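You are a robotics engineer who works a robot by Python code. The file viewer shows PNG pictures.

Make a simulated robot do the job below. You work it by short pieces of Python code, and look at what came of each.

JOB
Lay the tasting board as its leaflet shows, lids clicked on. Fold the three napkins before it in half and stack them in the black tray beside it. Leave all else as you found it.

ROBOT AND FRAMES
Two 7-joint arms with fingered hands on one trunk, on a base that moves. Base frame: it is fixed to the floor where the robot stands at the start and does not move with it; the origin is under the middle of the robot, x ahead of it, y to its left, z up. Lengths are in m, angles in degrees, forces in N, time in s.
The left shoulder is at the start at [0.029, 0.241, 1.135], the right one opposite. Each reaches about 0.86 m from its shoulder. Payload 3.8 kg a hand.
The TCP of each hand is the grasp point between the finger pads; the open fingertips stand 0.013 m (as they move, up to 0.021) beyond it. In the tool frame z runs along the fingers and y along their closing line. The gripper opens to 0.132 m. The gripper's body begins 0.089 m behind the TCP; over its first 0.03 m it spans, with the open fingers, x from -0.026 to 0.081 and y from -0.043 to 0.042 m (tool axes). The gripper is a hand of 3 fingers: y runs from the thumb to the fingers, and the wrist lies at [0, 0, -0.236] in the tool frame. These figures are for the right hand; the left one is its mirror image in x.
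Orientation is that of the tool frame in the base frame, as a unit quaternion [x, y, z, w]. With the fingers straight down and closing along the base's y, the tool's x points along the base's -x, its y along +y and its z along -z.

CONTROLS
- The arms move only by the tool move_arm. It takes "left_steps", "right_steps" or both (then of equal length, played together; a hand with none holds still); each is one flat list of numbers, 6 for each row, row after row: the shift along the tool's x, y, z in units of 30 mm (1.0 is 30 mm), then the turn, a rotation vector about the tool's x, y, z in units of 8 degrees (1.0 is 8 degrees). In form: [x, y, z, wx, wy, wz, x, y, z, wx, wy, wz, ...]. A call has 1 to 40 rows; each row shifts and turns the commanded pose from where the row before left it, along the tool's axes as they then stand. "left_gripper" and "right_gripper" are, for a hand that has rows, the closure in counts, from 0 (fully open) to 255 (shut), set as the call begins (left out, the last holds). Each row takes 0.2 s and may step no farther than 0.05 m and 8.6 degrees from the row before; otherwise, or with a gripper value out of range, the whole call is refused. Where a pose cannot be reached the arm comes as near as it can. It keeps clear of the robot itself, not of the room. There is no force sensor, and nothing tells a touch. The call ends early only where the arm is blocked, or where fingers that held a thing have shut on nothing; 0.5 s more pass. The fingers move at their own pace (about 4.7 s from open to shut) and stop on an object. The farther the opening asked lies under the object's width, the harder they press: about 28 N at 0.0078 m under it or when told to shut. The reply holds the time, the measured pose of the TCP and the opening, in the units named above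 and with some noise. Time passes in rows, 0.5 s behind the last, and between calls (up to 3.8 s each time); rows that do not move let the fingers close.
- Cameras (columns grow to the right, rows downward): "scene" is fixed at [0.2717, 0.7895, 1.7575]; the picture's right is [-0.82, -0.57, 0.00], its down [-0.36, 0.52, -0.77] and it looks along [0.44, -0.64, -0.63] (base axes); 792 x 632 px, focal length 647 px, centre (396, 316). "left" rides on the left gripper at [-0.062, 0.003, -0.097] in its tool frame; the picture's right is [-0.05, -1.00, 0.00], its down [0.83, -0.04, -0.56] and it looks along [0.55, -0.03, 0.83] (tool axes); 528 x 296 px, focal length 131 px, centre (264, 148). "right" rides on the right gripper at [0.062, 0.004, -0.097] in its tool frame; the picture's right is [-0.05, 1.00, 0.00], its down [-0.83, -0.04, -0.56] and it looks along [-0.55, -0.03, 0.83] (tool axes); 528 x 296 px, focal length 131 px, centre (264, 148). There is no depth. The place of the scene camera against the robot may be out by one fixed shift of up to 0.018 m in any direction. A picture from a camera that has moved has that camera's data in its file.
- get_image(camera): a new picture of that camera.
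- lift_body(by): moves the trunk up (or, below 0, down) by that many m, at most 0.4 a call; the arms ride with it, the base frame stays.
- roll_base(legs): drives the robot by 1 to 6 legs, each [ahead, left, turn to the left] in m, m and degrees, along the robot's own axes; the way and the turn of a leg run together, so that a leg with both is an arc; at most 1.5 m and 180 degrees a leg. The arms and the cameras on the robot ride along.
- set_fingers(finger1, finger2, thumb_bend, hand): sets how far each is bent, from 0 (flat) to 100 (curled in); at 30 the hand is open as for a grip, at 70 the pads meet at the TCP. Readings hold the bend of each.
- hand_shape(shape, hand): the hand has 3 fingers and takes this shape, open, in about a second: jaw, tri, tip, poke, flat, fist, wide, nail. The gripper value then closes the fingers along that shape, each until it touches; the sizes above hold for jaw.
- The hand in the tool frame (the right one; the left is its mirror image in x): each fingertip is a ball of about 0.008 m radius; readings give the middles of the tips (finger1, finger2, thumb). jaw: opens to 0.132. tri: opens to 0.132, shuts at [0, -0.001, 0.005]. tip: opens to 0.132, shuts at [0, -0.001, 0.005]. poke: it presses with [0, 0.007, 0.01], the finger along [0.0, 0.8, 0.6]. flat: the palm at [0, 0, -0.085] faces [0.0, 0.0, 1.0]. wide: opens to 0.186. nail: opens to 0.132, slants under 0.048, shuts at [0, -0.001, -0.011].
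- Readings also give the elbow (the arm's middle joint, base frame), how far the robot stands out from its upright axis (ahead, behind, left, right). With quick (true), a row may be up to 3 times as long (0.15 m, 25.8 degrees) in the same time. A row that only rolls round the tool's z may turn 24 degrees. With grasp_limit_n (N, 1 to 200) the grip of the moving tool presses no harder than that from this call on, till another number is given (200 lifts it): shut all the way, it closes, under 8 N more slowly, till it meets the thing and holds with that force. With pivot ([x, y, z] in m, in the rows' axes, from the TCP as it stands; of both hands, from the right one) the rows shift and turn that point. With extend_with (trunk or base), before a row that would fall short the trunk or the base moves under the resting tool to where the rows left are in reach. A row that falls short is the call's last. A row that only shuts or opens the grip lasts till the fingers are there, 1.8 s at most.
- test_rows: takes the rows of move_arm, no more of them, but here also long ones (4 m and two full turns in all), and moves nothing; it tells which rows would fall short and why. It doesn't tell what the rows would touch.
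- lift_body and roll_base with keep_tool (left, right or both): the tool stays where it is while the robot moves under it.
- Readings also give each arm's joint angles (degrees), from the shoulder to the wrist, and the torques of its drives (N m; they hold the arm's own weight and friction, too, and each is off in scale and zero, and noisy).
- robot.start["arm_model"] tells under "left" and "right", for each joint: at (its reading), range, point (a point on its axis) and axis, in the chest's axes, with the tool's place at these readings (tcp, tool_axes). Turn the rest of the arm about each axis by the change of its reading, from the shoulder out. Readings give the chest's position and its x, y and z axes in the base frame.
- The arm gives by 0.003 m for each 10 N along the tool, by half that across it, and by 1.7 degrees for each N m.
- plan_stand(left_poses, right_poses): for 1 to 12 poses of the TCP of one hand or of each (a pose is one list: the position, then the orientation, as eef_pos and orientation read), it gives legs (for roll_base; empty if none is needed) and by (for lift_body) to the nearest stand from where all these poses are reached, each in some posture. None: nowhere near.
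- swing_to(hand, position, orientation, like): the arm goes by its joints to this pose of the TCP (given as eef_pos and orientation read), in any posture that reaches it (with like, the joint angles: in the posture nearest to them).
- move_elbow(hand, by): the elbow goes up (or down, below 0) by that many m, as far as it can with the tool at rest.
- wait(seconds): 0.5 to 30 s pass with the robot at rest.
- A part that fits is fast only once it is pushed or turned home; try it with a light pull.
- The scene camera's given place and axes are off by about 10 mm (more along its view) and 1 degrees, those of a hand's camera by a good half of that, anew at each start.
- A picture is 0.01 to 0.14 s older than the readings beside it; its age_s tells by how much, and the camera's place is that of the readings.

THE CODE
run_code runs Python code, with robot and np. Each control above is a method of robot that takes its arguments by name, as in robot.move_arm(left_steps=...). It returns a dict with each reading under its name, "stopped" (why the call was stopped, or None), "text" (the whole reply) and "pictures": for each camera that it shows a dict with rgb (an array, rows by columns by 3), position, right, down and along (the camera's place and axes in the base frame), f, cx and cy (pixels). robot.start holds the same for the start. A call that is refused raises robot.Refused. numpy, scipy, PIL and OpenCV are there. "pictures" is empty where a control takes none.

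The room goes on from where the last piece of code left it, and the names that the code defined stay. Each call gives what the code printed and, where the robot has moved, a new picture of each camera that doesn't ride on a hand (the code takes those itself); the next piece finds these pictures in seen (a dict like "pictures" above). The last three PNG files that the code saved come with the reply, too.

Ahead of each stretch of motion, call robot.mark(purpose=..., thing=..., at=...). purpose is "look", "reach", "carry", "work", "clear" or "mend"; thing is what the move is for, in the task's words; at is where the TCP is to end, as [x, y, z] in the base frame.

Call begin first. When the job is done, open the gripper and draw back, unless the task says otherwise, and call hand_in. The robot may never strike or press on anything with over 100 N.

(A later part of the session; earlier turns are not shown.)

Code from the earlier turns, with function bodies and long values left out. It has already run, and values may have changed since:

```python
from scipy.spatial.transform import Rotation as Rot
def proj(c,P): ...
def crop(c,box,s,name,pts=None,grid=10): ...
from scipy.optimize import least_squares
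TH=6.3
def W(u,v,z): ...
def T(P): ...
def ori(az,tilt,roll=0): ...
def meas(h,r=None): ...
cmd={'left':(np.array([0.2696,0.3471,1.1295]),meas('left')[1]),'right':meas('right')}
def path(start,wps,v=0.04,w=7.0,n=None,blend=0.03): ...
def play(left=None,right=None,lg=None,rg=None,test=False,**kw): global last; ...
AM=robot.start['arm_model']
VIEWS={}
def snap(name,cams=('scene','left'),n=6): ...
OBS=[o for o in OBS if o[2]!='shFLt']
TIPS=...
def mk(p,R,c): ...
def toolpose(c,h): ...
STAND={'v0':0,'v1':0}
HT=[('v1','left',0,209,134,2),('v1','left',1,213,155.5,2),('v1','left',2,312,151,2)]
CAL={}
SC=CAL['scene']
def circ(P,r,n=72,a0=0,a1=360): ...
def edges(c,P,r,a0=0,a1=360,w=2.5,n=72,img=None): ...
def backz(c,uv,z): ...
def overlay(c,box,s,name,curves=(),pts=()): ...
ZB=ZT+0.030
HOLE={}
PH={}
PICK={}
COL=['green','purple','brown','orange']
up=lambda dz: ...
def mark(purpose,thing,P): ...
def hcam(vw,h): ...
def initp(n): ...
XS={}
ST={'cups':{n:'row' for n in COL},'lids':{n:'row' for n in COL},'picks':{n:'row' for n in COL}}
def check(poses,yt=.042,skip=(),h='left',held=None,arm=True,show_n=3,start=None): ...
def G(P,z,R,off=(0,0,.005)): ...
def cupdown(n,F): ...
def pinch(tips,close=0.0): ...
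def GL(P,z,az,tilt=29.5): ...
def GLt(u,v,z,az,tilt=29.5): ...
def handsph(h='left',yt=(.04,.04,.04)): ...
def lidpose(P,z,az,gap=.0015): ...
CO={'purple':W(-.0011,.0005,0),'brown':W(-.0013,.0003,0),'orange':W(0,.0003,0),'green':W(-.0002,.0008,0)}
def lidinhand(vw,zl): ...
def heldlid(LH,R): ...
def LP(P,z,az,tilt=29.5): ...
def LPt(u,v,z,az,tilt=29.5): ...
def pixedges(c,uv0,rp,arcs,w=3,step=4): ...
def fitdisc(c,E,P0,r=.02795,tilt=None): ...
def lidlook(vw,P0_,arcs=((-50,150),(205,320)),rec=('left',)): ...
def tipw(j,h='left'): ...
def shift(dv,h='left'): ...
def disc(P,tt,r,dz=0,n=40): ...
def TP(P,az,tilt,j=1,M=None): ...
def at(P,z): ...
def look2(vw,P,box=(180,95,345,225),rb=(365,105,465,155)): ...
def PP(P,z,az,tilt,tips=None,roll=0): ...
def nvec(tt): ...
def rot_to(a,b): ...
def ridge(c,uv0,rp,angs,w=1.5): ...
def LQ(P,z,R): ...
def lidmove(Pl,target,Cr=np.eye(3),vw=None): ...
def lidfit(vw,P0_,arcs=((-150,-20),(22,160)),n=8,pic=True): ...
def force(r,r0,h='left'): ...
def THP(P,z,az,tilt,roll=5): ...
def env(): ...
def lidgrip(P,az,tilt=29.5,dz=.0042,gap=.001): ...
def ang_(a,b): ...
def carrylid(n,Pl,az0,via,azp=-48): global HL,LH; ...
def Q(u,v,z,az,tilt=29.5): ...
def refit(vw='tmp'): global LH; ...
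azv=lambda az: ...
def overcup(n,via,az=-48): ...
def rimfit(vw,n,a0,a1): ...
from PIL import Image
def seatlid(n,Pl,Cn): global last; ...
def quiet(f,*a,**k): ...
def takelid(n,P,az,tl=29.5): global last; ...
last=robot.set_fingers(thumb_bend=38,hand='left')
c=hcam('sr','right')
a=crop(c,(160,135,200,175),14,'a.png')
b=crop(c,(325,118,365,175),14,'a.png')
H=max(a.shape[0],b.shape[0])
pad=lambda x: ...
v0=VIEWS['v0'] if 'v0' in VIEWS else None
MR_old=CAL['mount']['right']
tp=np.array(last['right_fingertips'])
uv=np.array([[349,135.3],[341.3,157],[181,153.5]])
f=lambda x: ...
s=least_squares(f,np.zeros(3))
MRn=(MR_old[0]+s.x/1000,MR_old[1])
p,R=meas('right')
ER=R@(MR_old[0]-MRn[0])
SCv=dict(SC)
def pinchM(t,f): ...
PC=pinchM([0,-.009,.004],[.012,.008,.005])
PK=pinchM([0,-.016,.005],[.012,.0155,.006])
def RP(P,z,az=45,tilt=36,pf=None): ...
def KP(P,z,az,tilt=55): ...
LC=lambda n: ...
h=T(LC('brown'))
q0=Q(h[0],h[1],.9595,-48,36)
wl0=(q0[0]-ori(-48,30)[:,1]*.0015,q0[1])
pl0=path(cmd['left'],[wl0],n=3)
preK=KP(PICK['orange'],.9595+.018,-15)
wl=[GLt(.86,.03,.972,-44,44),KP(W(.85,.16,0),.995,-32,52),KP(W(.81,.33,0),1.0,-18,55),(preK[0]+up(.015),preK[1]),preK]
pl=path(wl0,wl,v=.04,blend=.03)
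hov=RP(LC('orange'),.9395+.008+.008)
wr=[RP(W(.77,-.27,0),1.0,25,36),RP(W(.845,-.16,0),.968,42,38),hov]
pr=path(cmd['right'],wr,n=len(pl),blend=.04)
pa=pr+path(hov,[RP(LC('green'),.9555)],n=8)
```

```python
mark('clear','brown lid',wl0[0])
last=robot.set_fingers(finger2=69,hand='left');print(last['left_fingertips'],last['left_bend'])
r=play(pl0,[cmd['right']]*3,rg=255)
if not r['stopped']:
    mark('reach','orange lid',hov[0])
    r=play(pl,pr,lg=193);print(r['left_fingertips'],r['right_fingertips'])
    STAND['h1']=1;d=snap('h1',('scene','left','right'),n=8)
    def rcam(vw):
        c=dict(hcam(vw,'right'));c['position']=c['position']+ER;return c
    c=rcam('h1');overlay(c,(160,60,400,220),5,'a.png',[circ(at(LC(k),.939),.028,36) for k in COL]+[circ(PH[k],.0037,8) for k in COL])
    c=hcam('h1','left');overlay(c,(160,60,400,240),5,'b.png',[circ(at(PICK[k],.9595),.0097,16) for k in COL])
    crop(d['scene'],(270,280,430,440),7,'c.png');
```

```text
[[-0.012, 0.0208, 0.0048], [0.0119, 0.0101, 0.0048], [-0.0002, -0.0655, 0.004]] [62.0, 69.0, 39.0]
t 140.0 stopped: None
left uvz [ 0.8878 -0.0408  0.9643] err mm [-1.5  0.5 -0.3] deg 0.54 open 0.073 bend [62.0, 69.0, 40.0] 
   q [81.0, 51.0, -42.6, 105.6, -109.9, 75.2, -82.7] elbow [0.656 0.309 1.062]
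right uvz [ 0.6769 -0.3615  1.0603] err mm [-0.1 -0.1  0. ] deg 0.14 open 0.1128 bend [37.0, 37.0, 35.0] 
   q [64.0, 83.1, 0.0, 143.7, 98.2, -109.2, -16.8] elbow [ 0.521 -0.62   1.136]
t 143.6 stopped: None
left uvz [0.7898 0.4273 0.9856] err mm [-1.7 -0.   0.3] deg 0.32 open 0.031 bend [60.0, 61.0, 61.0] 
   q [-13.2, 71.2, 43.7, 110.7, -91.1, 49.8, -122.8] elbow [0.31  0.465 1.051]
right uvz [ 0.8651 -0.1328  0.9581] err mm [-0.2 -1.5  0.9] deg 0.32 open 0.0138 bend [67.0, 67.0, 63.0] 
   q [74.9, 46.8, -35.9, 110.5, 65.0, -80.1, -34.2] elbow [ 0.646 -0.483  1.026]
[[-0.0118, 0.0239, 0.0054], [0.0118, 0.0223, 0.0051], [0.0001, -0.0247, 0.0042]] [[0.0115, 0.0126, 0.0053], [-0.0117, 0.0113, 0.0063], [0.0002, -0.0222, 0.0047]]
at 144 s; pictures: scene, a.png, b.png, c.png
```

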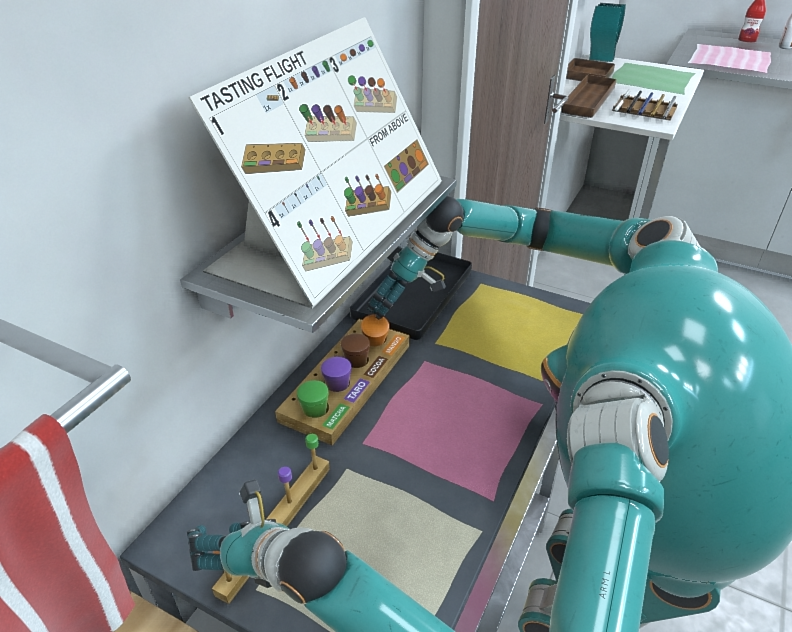

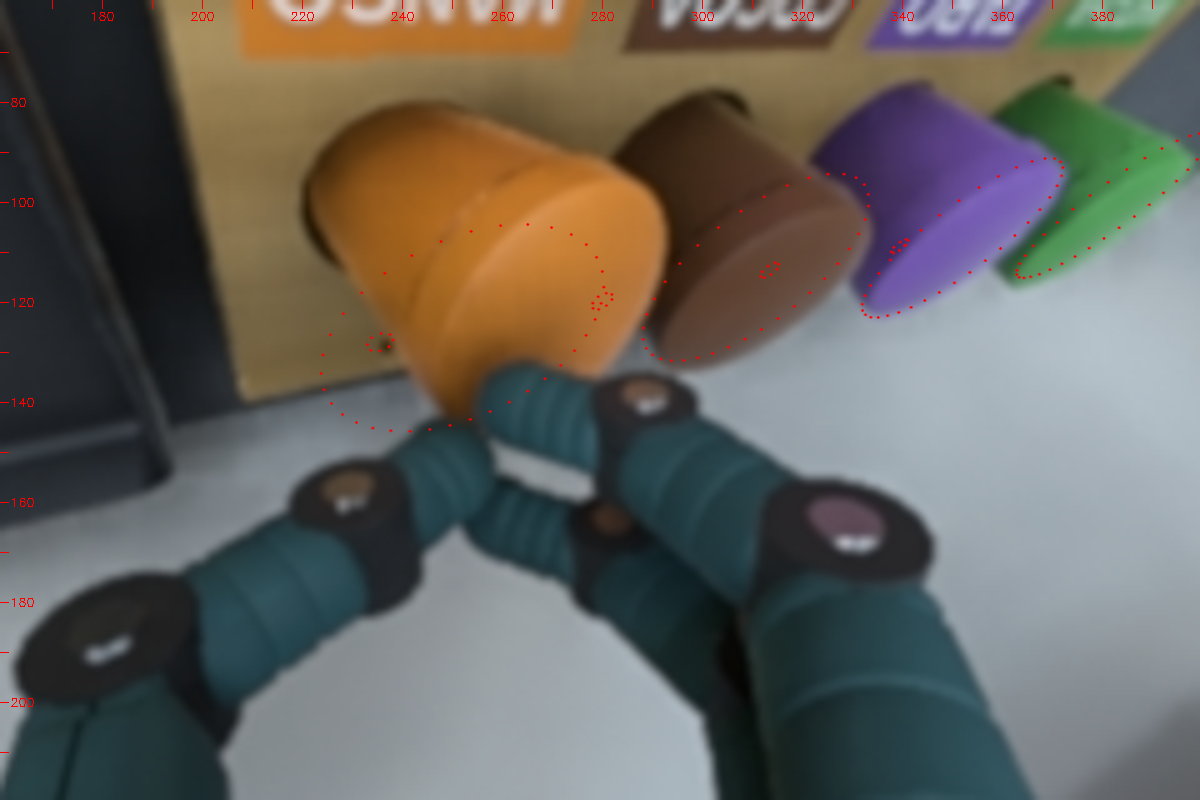

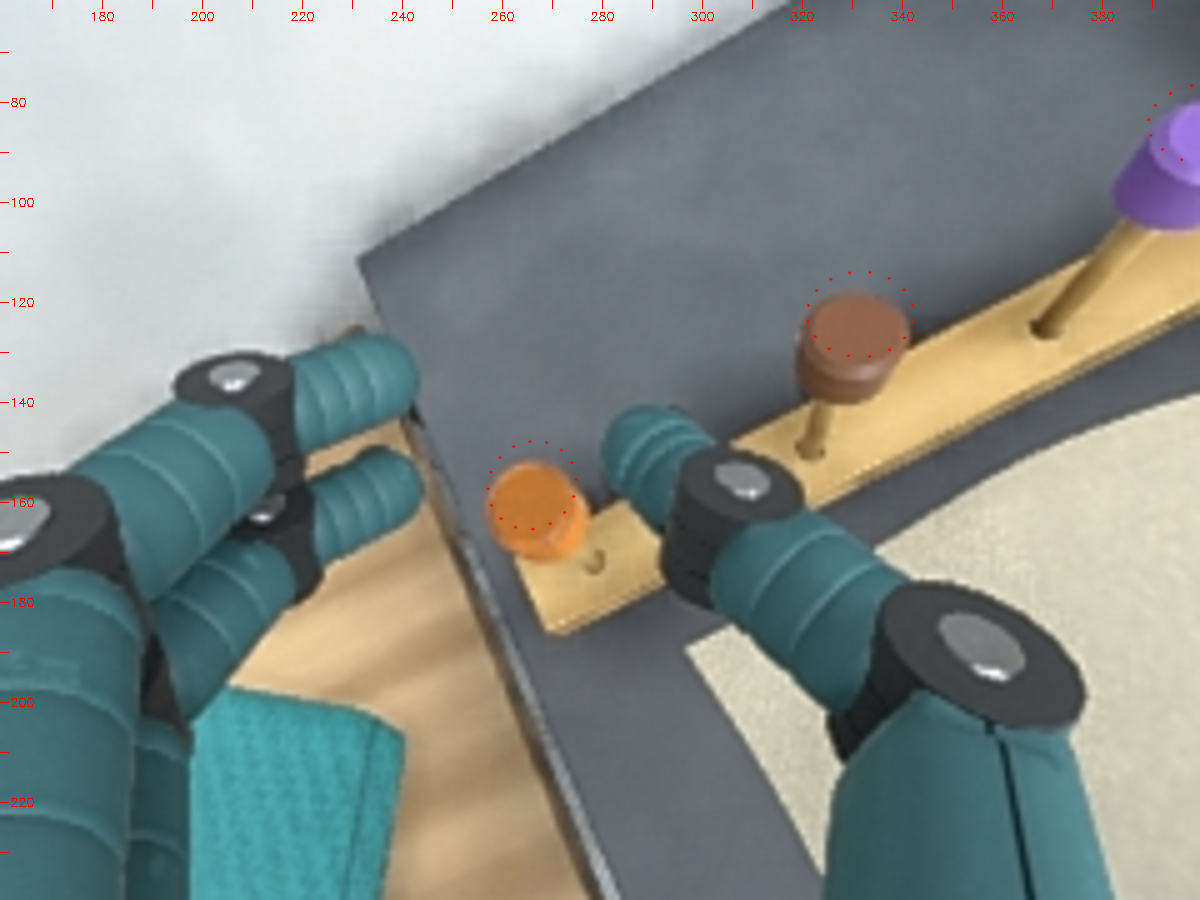

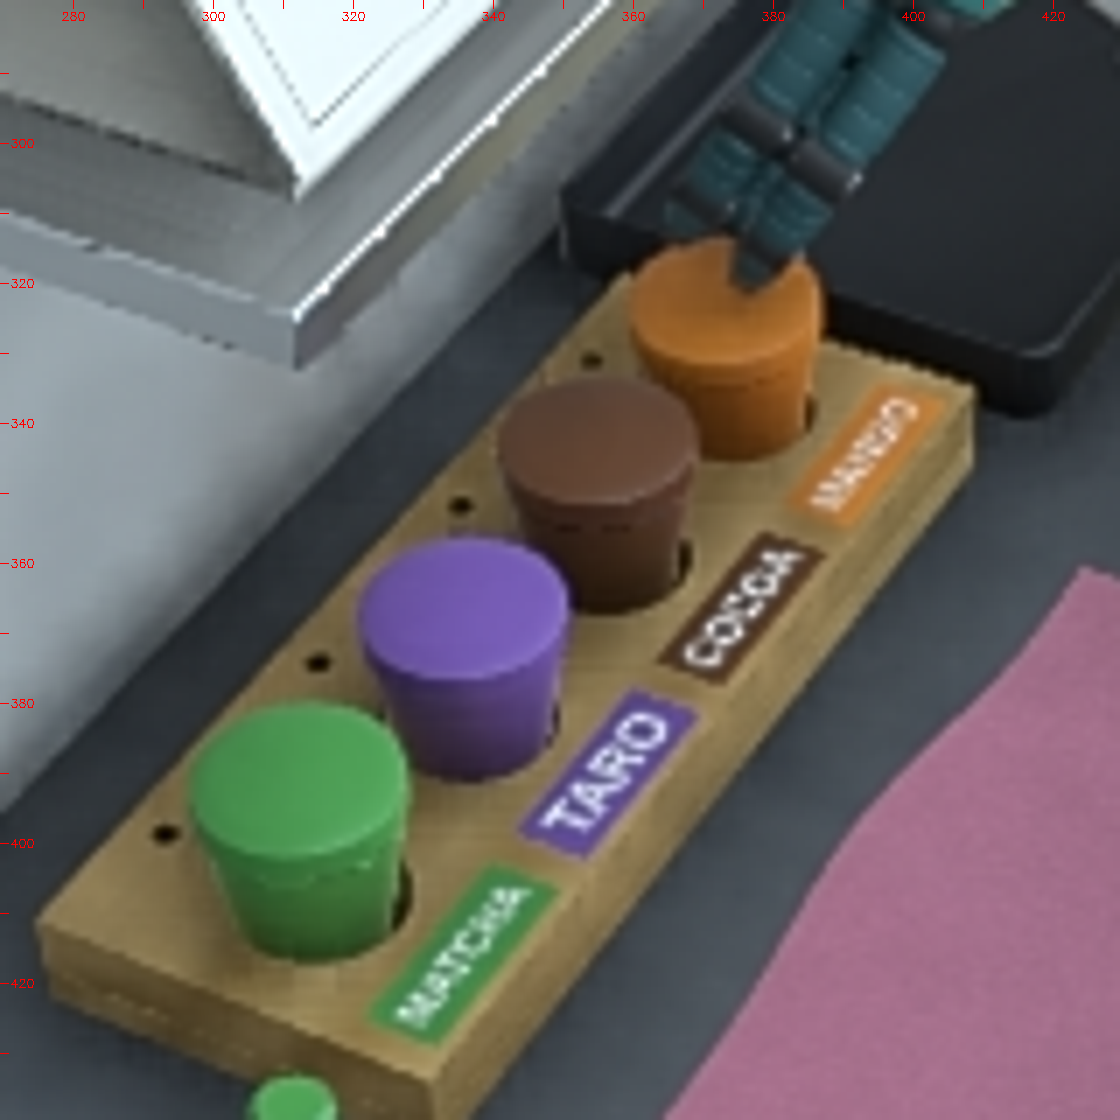

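```python
STAND['h2']=1;d=snap('h2',('scene','right'),n=8)
r=robot.get_image(camera='right');print({k:r[k] for k in r if k.startswith('right') or k=='time'})
c=rcam('h2');overlay(c,(190,60,340,180),8,'a.png',[circ(at(LC(k),.939),.028,36) for k in COL]+[circ(PH[k],.0037,8) for k in COL]+[circ(HOLE[k],.0262,36) for k in COL])
crop(d['scene'],(330,280,430,370),11,'c.png');
```

```text
{}
at 144 s; pictures: a.png, c.png
```

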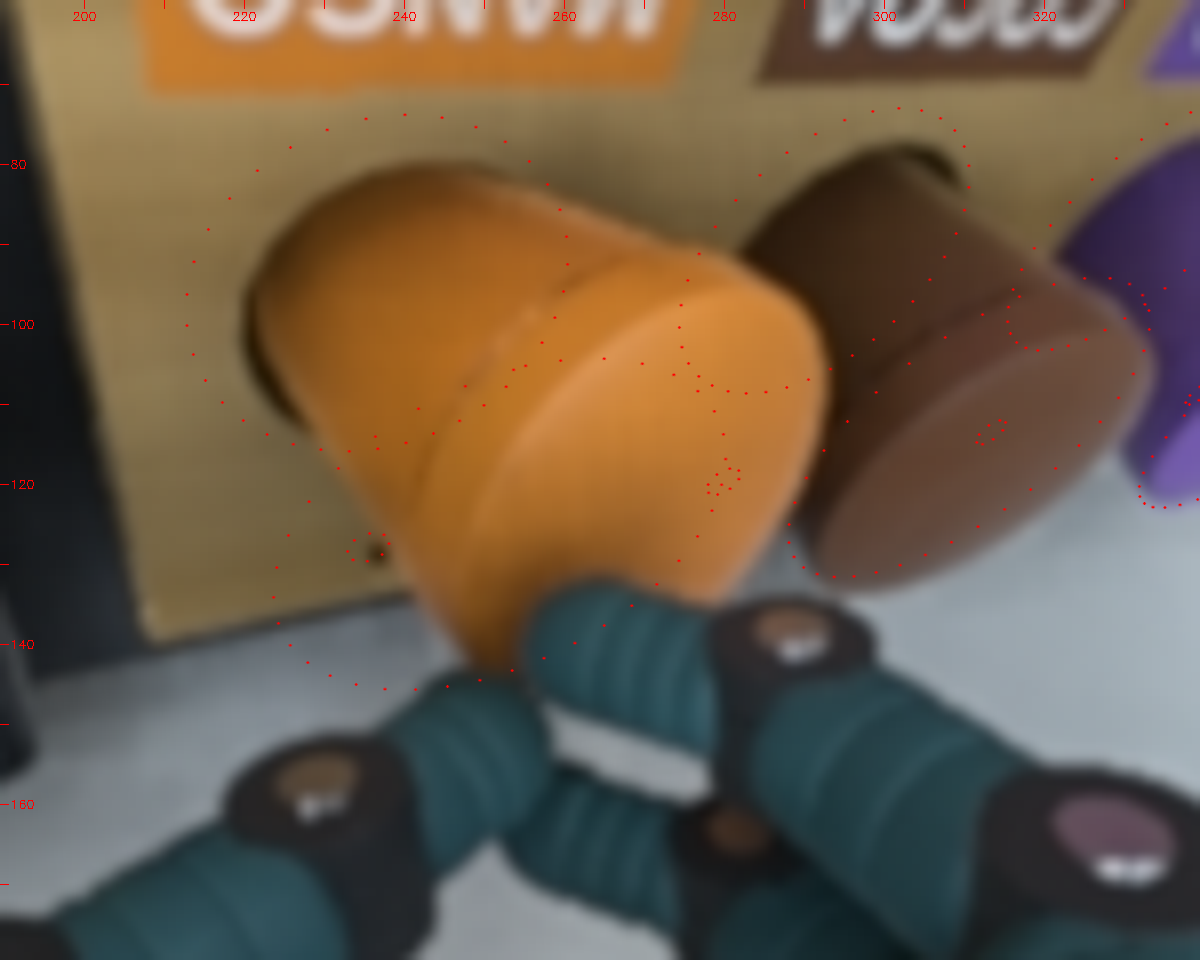

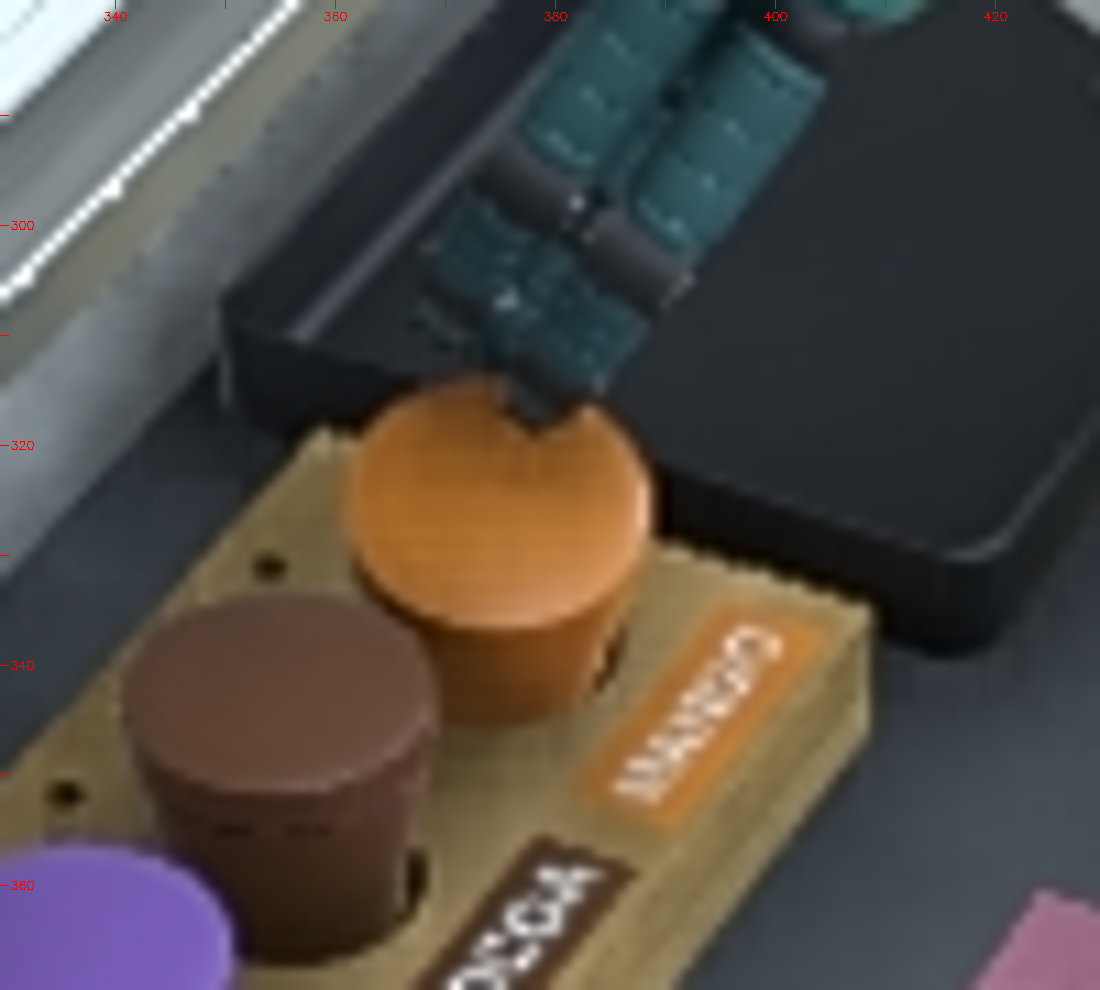

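```python
print(r.keys());print(r['text'][:600])
c=rcam('h2');SCv=dict(SC);SCv['rgb']=d['scene']['rgb']
Er=np.array([[248.3,133],[249.5,124],[254,115],[262,105.5],[272,98],[282,95],[289,98.5],[292.7,107],[290.5,118],[285.5,127.5],[280,135]])
Es=np.array([[360.6,325],[362.5,319],[367.5,315],[385.5,319],[388.6,325.5],[386,332],[380.5,335.5],[374,336.6],[367.5,334.5],[362.5,330.5]])
def discres(c,E,P,n,r=.028):
    dd=c['along']+np.outer((E[:,0]-c['cx'])/c['f'],c['right'])+np.outer((E[:,1]-c['cy'])/c['f'],c['down'])
    X=c['position']+dd*(((P-c['position'])@n)/(dd@n))[:,None];return (np.linalg.norm(X-P,axis=1)-r)*1000
def f(x):
    n=W(np.radians(x[3]),np.radians(x[4]),1);n/=np.linalg.norm(n);P=at(LC('orange'),.939)+W(*x[:3])/1000
    return np.r_[discres(c,Er,P,n),discres(SCv,Es,P,n)]
s=least_squares(f,[-8,10,0,-10,12]);print(s.x.round(1),s.fun.round(1))
nL=W(np.radians(s.x[3]),np.radians(s.x[4]),1);nL/=np.linalg.norm(nL);PLo=at(LC('orange'),.939)+W(*s.x[:3])/1000
p,R=toolpose(d['right'],'right');p=p+ER
for t in ([.012,.008,.005],[-.012,.008,.005],[0,-.009,.004]):
    X=p+R@t;q=X-PLo;print('tip rel. upright lid top',(T(X-at(LC('orange'),.939))*1000).round(1),'above tilted lid',round(q@nL*1000,1),'radial',round(np.linalg.norm(q-(q@nL)*nL)*1000,1),proj(c,X).round(1))
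print('y axis',T(R[:,1]),'x',T(R[:,0]))
```

```text
dict_keys(['stopped', 'text', 'taken', 'pictures'])
taken
[ -8.4  14.2   6.  -11.7  14.7] [-1.4  0.   0.3 -0.1 -0.4 -0.7 -1.6 -0.6 -0.  -0.1  0.3 -0.6 -0.9 -1.2 -1.6  0.4  0.6  0.   0.1 -0.9 -0.5]
tip rel. upright lid top [-7.5  7.9 19.2] above tilted lid 10.8 radial 10.0 [271.7 137.7]
tip rel. upright lid top [13.6  9.5 30.5] above tilted lid 17.9 radial 28.1 [272.2 159.5]
tip rel. upright lid top [ 7.3 -6.8 19.2] above tilted lid 4.4 radial 29.1 [253.3 150.7]
y axis [-0.271   0.8854  0.3777] x [-0.8801 -0.069  -0.4697]
at 144 s; pictures: none, as the robot has not moved
```

```python
g1=shift(W(.002,-.0035,-.0015),'right');g2=shift(W(.0045,-.0075,-.0045),'right');g3=shift(W(.0065,-.011,-.007),'right')
mark('mend','orange cup',g3[0])
r=play(None,path(cmd['right'],[g1,g2,g3],n=6,blend=.002));print(r['right_fingertips'])
STAND['h3']=1;d=snap('h3',('scene','right'),n=8)
c=rcam('h3');overlay(c,(190,60,340,180),8,'a.png',[circ(at(LC(k),.939),.028,36) for k in COL]+[circ(PH[k],.0037,8) for k in COL])
crop(d['scene'],(330,280,430,370),11,'c.png');
```

```text
t 146.1 stopped: None
right uvz [ 0.8713 -0.1409  0.955 ] err mm [-0.5  1.5  4.8] deg 0.55 open 0.0083 bend [73.0, 74.0, 65.0] 
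   q [73.8, 47.7, -35.3, 109.5, 65.8, -78.7, -36.4] elbow [ 0.642 -0.488  1.024]
[[0.0119, 0.0028, 0.0029], [-0.0121, -0.0002, 0.0023], [0.0008, -0.0124, 0.0015]]
at 146 s; pictures: scene, a.png, c.png
```

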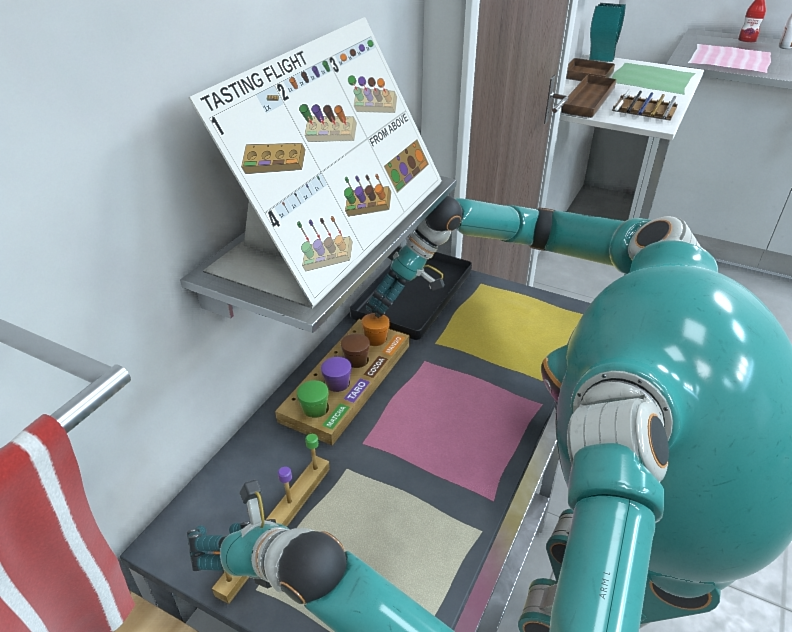

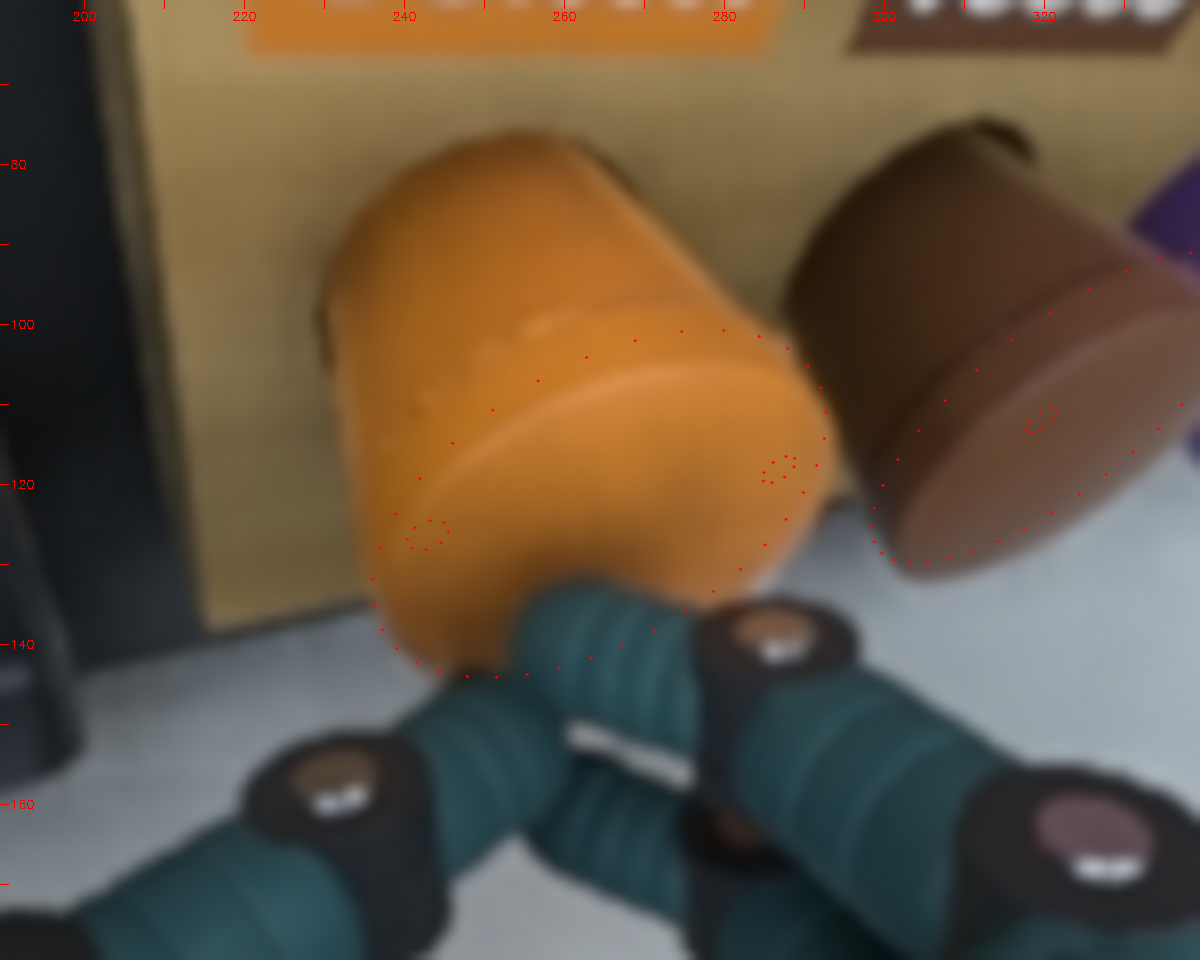

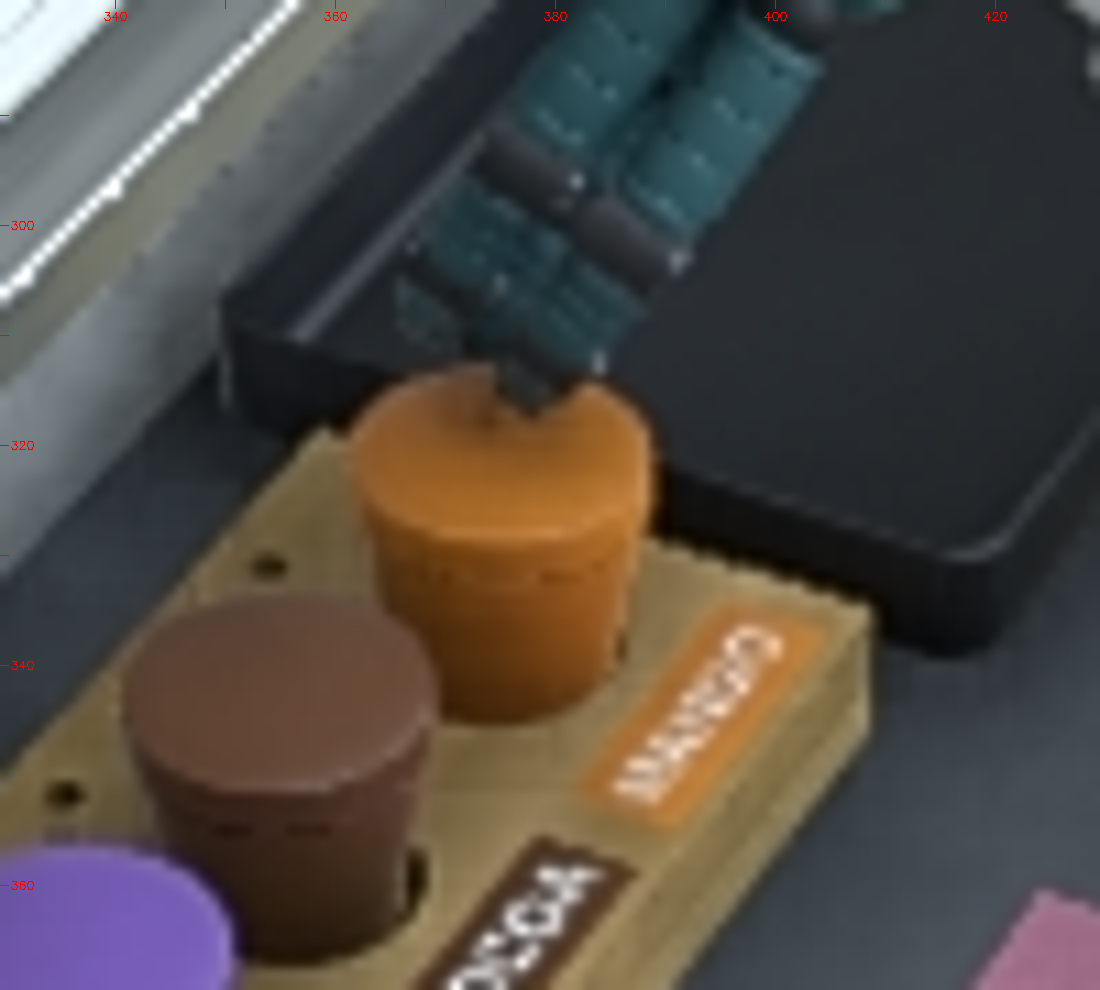

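```python
print('F',force(last,VIEWS['h1']['r'],'right'));print(last['right_joint torques'],VIEWS['h1']['r']['right_joint torques'])
print(last['text'])
p,R=meas('right');p2,R2=toolpose(d['right'],'right');print('pic pose - reading',(T(p2-p)*1000).round(1))
for t in last['right_fingertips']:
    X=p2+ER+R2@np.array(t);print((T(X-at(LC('orange'),.939))*1000).round(1),proj(c,X).round(1),proj(SC,X).round(1))
overlay(c,(140,20,420,200),4.5,'a.png',[circ(PH[k],.0037,8) for k in COL]+[np.array([W(.803,v,ZB) for v in np.linspace(-.163,.138,60)]),np.array([W(.925,v,ZB) for v in np.linspace(-.163,.138,60)]),np.array([W(u,-.163,ZB) for u in np.linspace(.803,.925,30)])]);print([k for k in CAL['P']])
```

```text
F [1.  4.2 4.8]
[11.98, 5.86, 0.45, 0.42, -0.01, -0.28, -0.45] [15.21, 4.16, 2.49, 1.53, 0.13, 1.08, -0.32]
time: 146.1
left_eef_pos: [0.7377, 0.5118, 0.9857]
left_orientation: [0.22, 0.858, 0.064, 0.459]
left_opening: 0.031
left_shape: jaw
left_bend: [60.0, 61.0, 61.0]
left_fingertips: [[-0.0118, 0.0239, 0.0054], [0.0118, 0.0223, 0.0051], [0.0001, -0.0247, 0.0042]]
left_joint angles: [-13.2, 71.2, 43.7, 110.7, -91.2, 49.8, -122.6]
left_joint torques: [1.3, 11.43, 5.29, 0.59, 0.12, -1.07, -0.05]
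left_elbow: [0.2569, 0.4959, 1.051]
right_eef_pos: [0.8815, -0.0444, 0.955]
right_orientation: [-0.143, 0.937, 0.237, 0.215]
right_opening: 0.0083
right_shape: jaw
right_bend: [73.0, 74.0, 65.0]
right_fingertips: [[0.0119, 0.0028, 0.0029], [-0.0121, -0.0002, 0.0023], [0.0008, -0.0124, 0.0015]]
right_joint angles: [73.8, 47.7, -35.3, 109.5, 65.8, -78.7, -36.4]
right_joint torques: [11.98, 5.86, 0.45, 0.42, -0.01, -0.28, -0.45]
right_elbow: [0.692, -0.415, 1.024]
right joints allow a turn about the tool's z of: [240.0, -140.0]
trunk travel left (down, up): [-0.427, 0.055]
robot x, y, heading: [0.3242, -0.0529, 6.1]
stands out: [0.58, 0.28, 0.63, 0.47]
chest position: [0.347, -0.052, 1.1294]
chest axes: [[0.9355, 0.1007, -0.3387], [-0.107, 0.9943, -0.0001], [0.3367, 0.0363, 0.9409]]
pic pose - reading [0.1 0.9 0.3]
[-0.7 -6.8 14.3] [265.8 139.4] [376.  314.5]
[21.  -8.1 24.9] [263.7 161.8] [366.8 306.9]
[ 12.7 -20.1  14.8] [249.3 151.8] [373.4 308.8]
['cFL', 'cFR', 'cNL', 'cNR', 'cup_brown', 'cup_green', 'cup_orange', 'cup_purple', 'hole_brown', 'hole_green', 'hole_orange', 'hole_purple', 'knob_brown', 'knob_green', 'knob_orange', 'knob_purple', 'lid_brown', 'lid_green', 'lid_orange', 'lid_purple', 'pFL', 'pFR', 'pNL', 'pNR', 'ph_brown', 'ph_green', 'ph_orange', 'ph_purple', 'shNLb', 'shNLt', 'shNRt', 'tabNR', 'yFL', 'yFR', 'yNL', 'yNR']
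at 146 s; pictures: a.png
```

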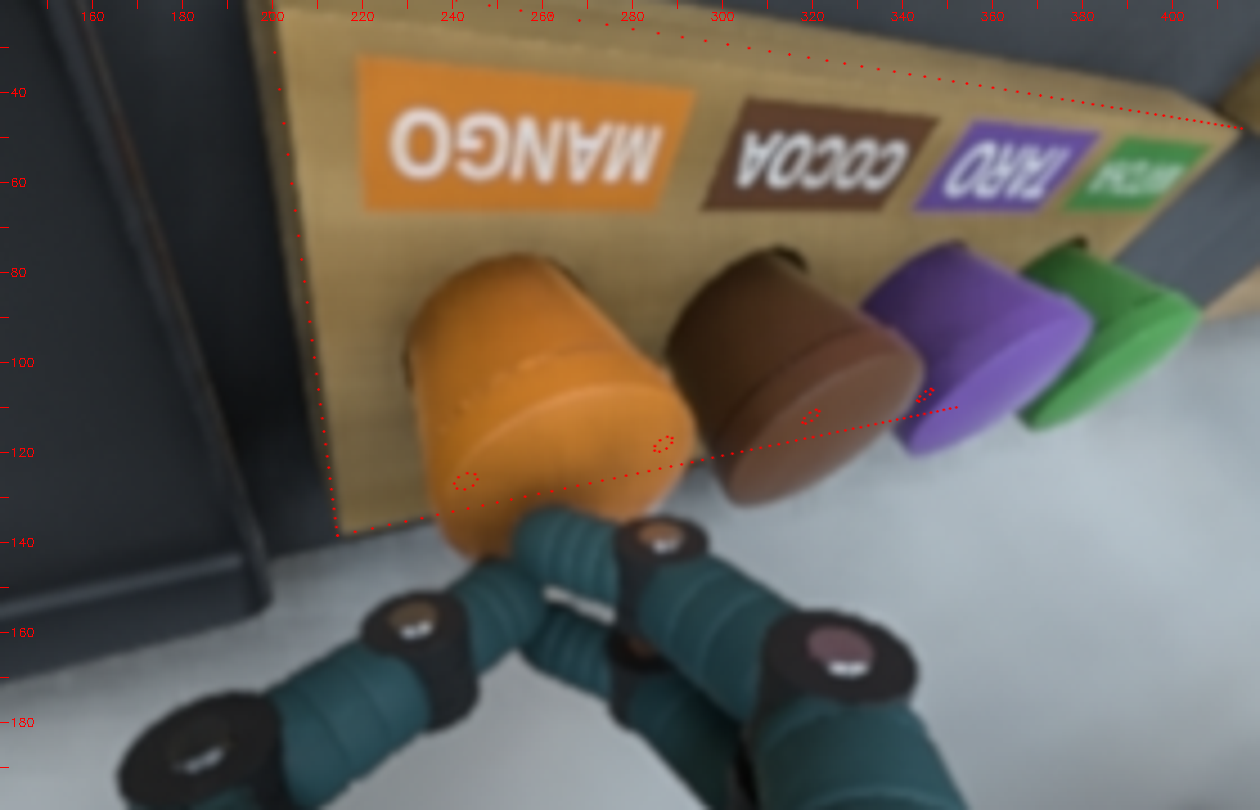

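```python
def scam(vw):
    c=dict(SC);c['rgb']=VIEWS[vw]['scene']['rgb'];return c
def lidsil(c,n,P,ws=(3,2,1.2)):
    # far arc of the top face, as seen from the camera
    dv=T(P-c['position']);a=np.degrees(np.arctan2(dv[1],dv[0]))+TH
    P=P.copy()
    for w_ in ws:
        E=edges(c,P,.028,a-95,a+95,w_,48);X=backz(c,E,P[2])
        s_=least_squares(lambda x:(np.linalg.norm(X[:,:2]-x,axis=1)-.028)*1000,P[:2],loss='cauchy',f_scale=.5,x_scale=.001);P[:2]=s_.x
    return P,np.median(np.abs(s_.fun)),E
for vw in ('sc_a','h3'):
    cs=scam(vw);EE=[];cur=[]
    for k in COL:
        if vw=='sc_a' and k in('green','brown'):continue
        P,e_,E=lidsil(cs,k,at(LC(k),.9385));EE+=list(E);cur.append(circ(P,.028,40));print(vw,k,(T(P-HOLE[k])*1000).round(1),round(e_,2),'CO',(T(CO[k])*1000).round(1))
overlay(cs,(280,300,410,425),9,'a.png',cur);
```

```text
sc_a purple [-0.6  0.9 43. ] 0.15 CO [-0.5  0.4  0. ]
sc_a orange [ 2.5 -1.6 42.9] 0.3 CO [-0.   0.3  0. ]
h3 green [ 3.1  1.2 43.1] 0.29 CO [-2.8  1.7  0. ]
h3 purple [-0.4  0.8 43. ] 0.18 CO [-0.5  0.4  0. ]
h3 brown [ 2.2 -0.4 43. ] 0.28 CO [-3.1 -3.8  0. ]
h3 orange [ 1.  -3.6 42.9] 0.31 CO [-0.   0.3  0. ]
at 146 s; pictures: a.png
```

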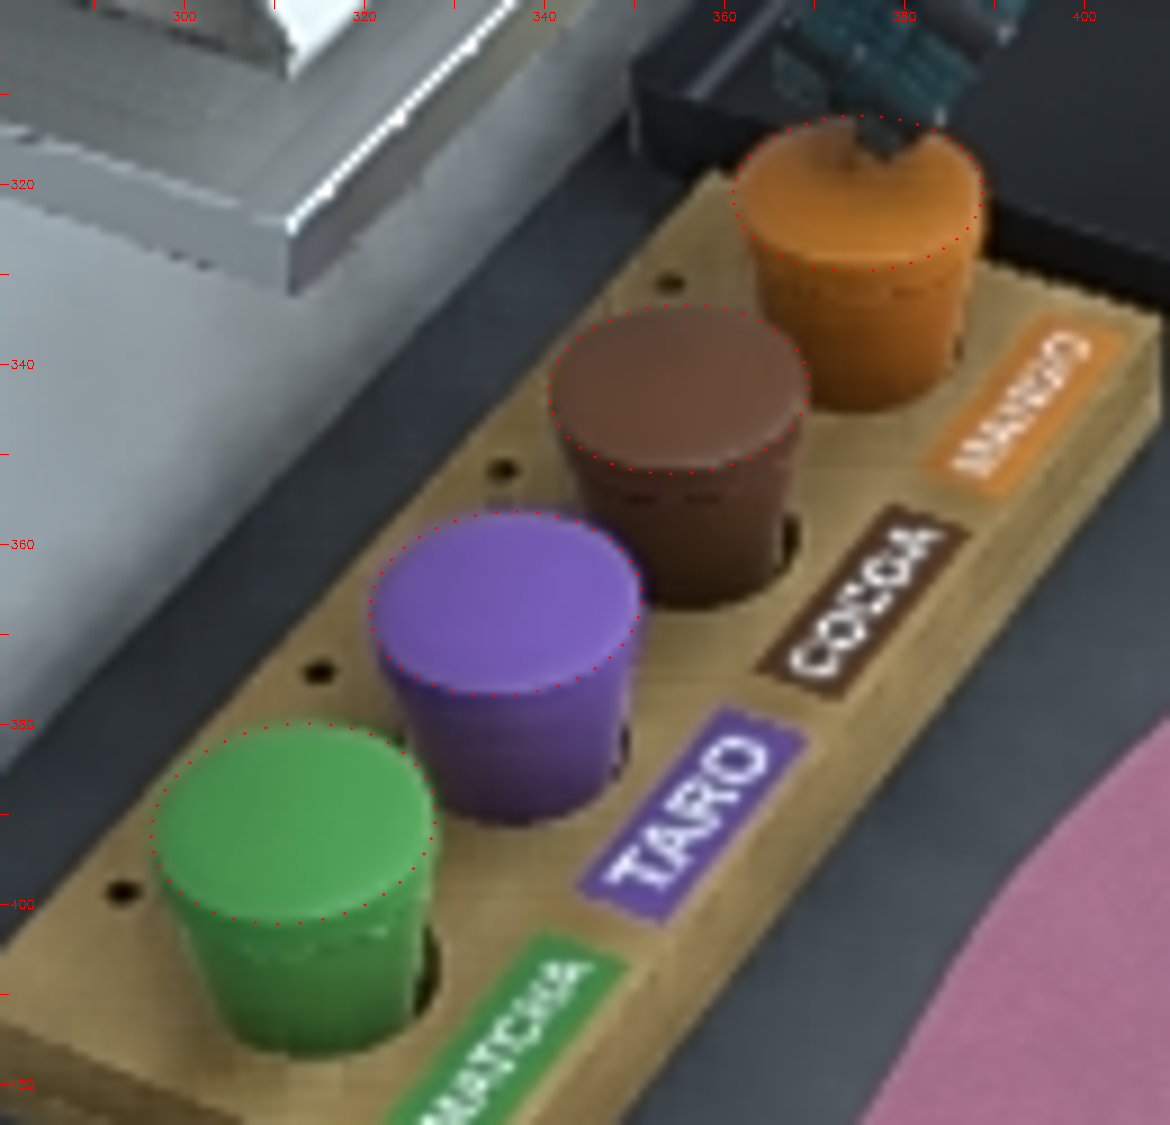

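```python
CO['green']=W(.0022,.0026,0);CO['brown']=W(.0013,.001,0);CO['orange']=W(.0001,-.0022,0)
tp=np.array(last['right_fingertips']);PC=((tp[0]+tp[2])/2,PC[1])
def rtips(n):
    p,R=meas('right');return [(T(p+ER+R@np.array(last['right_fingertips'][j])-at(LC(n),.939))*1000).round(1) for j in (0,2)]
n='orange';zc=.9395+.008
mark('work','orange lid',RP(LC(n),zc-.002)[0])
r0=play(None,path(cmd['right'],[RP(LC(n)+W(-.001,.002,0),zc+.004),RP(LC(n),zc-.001)],n=4,blend=.003));print(rtips(n),r0['right_joint torques'])
r=play(None,path(cmd['right'],[RP(LC(n)+azv(45)*.0005,zc-.009)],n=3));print(rtips(n),'F',force(r,r0,'right'),r['right_fingertips'])
STAND['p1']=1;d=snap('p1',('scene','right'),n=8);c=rcam('p1');crop(c,(190,60,340,180),8,'a.png');crop(d['scene'],(330,280,430,370),11,'c.png');
```

```text
t 147.4 stopped: stopped in row 1 (right hand): the held thing left the tool; the commanded pose is now the measured one
right uvz [ 0.8698 -0.1384  0.9565] err mm [ 4.3 -9.4  8.3] deg 0.67 open 0.001 bend [74.0, 74.0, 68.0] 
   q [74.0, 47.6, -35.2, 109.9, 65.7, -79.0, -35.8] elbow [ 0.643 -0.488  1.024]
time: 147.4
left_eef_pos: [0.7382, 0.5117, 0.9858]
left_orientation: [0.22, 0.858, 0.064, 0.459]
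left_opening: 0.031
left_shape: jaw
left_bend: [60.0, 61.0, 61.0]
left_fingertips: [[-0.0118, 0.0239, 0.0054], [0.0118, 0.0223, 0.0051], [0.0001, -0.0247, 0.0042]]
left_joint angles: [-13.2, 71.2, 43.9, 110.8, -91.2, 49.8, -122.6]
left_joint torques: [1.33, 11.71, 5.45, 0.68, 0.15, -1.03, -0.02]
left_elbow: [0.2569, 0.4959, 1.051]
right_eef_pos: [0.8797, -0.0421, 0.9565]
right_orientation: [-0.143, 0.936, 0.238, 0.215]
right_opening: 0.001
right_shape: jaw
right_bend: [74.0, 74.0, 68.0]
right_fingertips: [[0.0124, -0.0017, 0.0019], [-0.012, -0.002, 0.0031], [0.0005, -0.0068, 0.001]]
right_joint angles: [74.0, 47.6, -35.2, 109.9, 65.7, -79.0, -35.8]
right_joint torques: [14.54, 5.45, 3.04, 0.79, -0.17, 0.63, -0.52]
right_elbow: [0.6929, -0.414, 1.024]
right joints allow a turn about the tool's z of: [240.0, -140.0]
trunk travel left (down, up): [-0.426, 0.055]
robot x, y, heading: [0.3242, -0.0529, 6.1]
stands out: [0.58, 0.28, 0.63, 0.47]
chest position: [0.3476, -0.052, 1.1292]
chest axes: [[0.9351, 0.1006, -0.3397], [-0.1069, 0.9943, 0.0], [0.3377, 0.0363, 0.9405]]
stopped in row 1 (right hand): the held thing left the tool; the commanded pose is now the measured one
[array([-2. , -7.2, 14.4]), array([  9.5, -11.3,  18.7])] [14.54, 5.45, 3.04, 0.79, -0.17, 0.63, -0.52]
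t 148.5 stopped: None
right uvz [ 0.8709 -0.1374  0.955 ] err mm [ 5.  -8.8 14.8] deg 1.03 open 0.003 bend [74.0, 75.0, 69.0] 
   q [73.6, 47.4, -35.3, 109.7, 65.3, -78.3, -36.1] elbow [ 0.642 -0.487  1.023]
[array([-0.6, -6.3, 13.4]), array([  9.9, -10.3,  19.5])] F [-1.  -0.2 11.6] [[0.0119, -0.0016, 0.0014], [-0.012, -0.0018, 0.0015], [0.0001, -0.0057, -0.0011]]
at 149 s; pictures: scene, a.png, c.png
```

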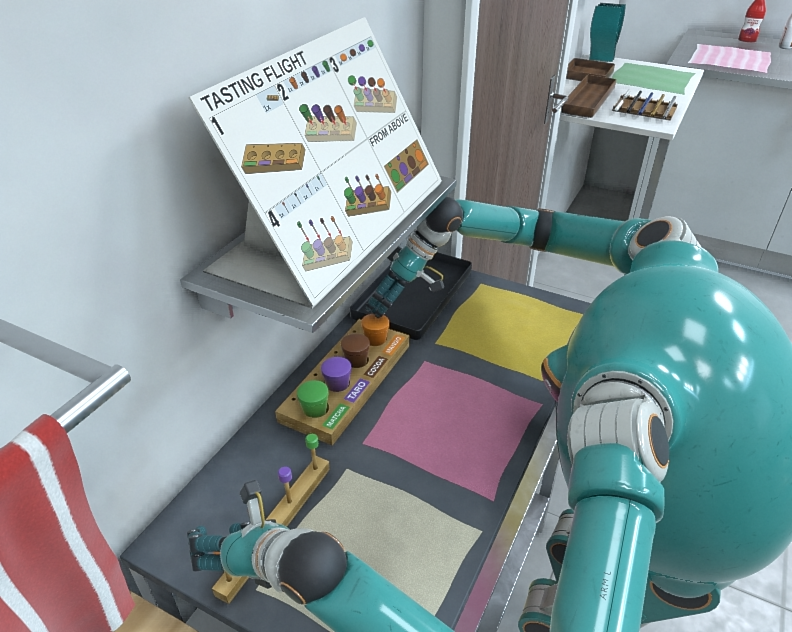

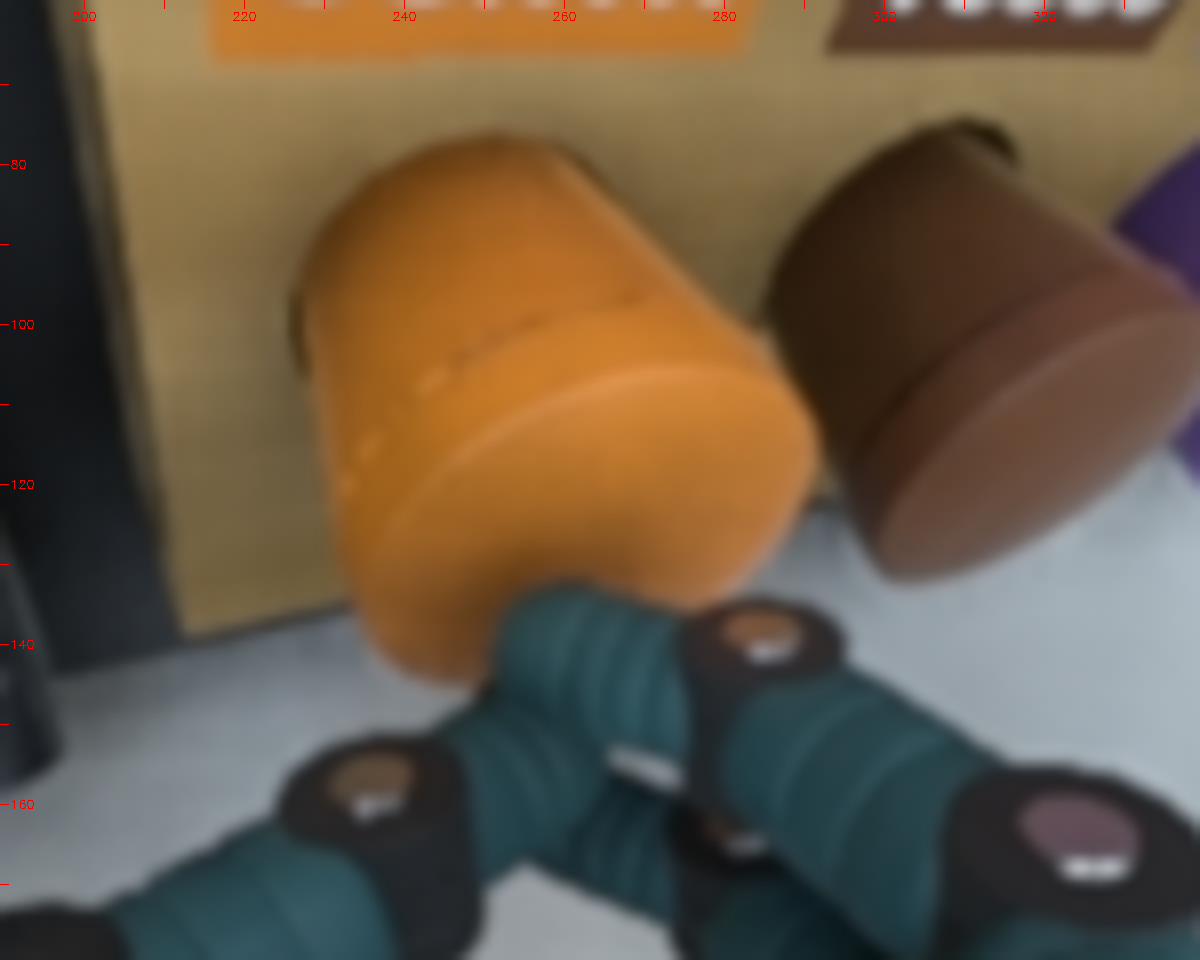

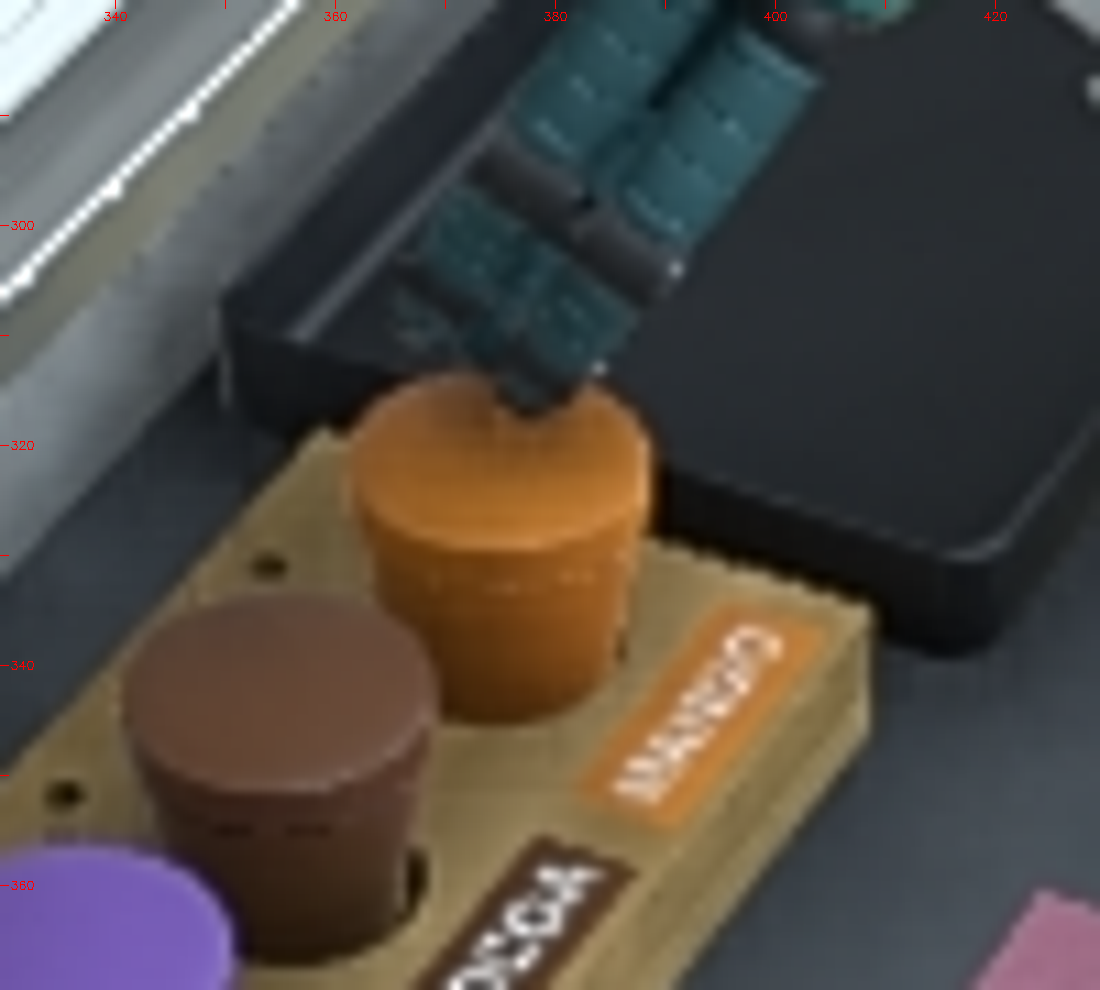

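```python
old=RP(LC(n),zc-.001);pm,Rm=meas('right',r0);cmd['right']=(pm+Rm@old[1].T@(cmd['right'][0]-old[0]),Rm@old[1].T@cmd['right'][1])
print(T(cmd['right'][0]),(T(meas('right')[0]-cmd['right'][0])*1000).round(1))
r=play(None,path(cmd['right'],[shift(W(0,.0005,-.006),'right')],n=3));print(rtips(n),'F',force(r,r0,'right'),r['right_fingertips'])
STAND['p2']=1;d=snap('p2',('scene','right'),n=8)
A=[crop(scam(v_),(350,305,400,350),11,'c.png') for v_ in ('h3','p1','p2')];Image.fromarray(np.hstack(A)).save('c.png')
A=[crop(rcam(v_),(220,70,300,150),7,'a.png') for v_ in ('h3','p1','p2')];Image.fromarray(np.hstack(A)).save('a.png')
```

```text
[ 0.8701 -0.138   0.9485] [0.7 0.6 6.5]
t 149.6 stopped: None
right uvz [ 0.8709 -0.1385  0.9545] err mm [ 0.7 -1.  12. ] deg 0.86 open 0.0065 bend [73.0, 73.0, 66.0] 
   q [73.3, 47.5, -35.2, 109.8, 65.0, -77.9, -36.2] elbow [ 0.641 -0.488  1.021]
[array([-0.7, -5.6, 13.3]), array([ 12.8, -15.4,  14.9])] F [ 0.3 -1.2 20.4] [[0.0117, 0.0001, 0.0019], [-0.0117, 0.0023, 0.0043], [-0.0002, -0.0116, 0.0013]]
at 150 s; pictures: scene, c.png, a.png
```

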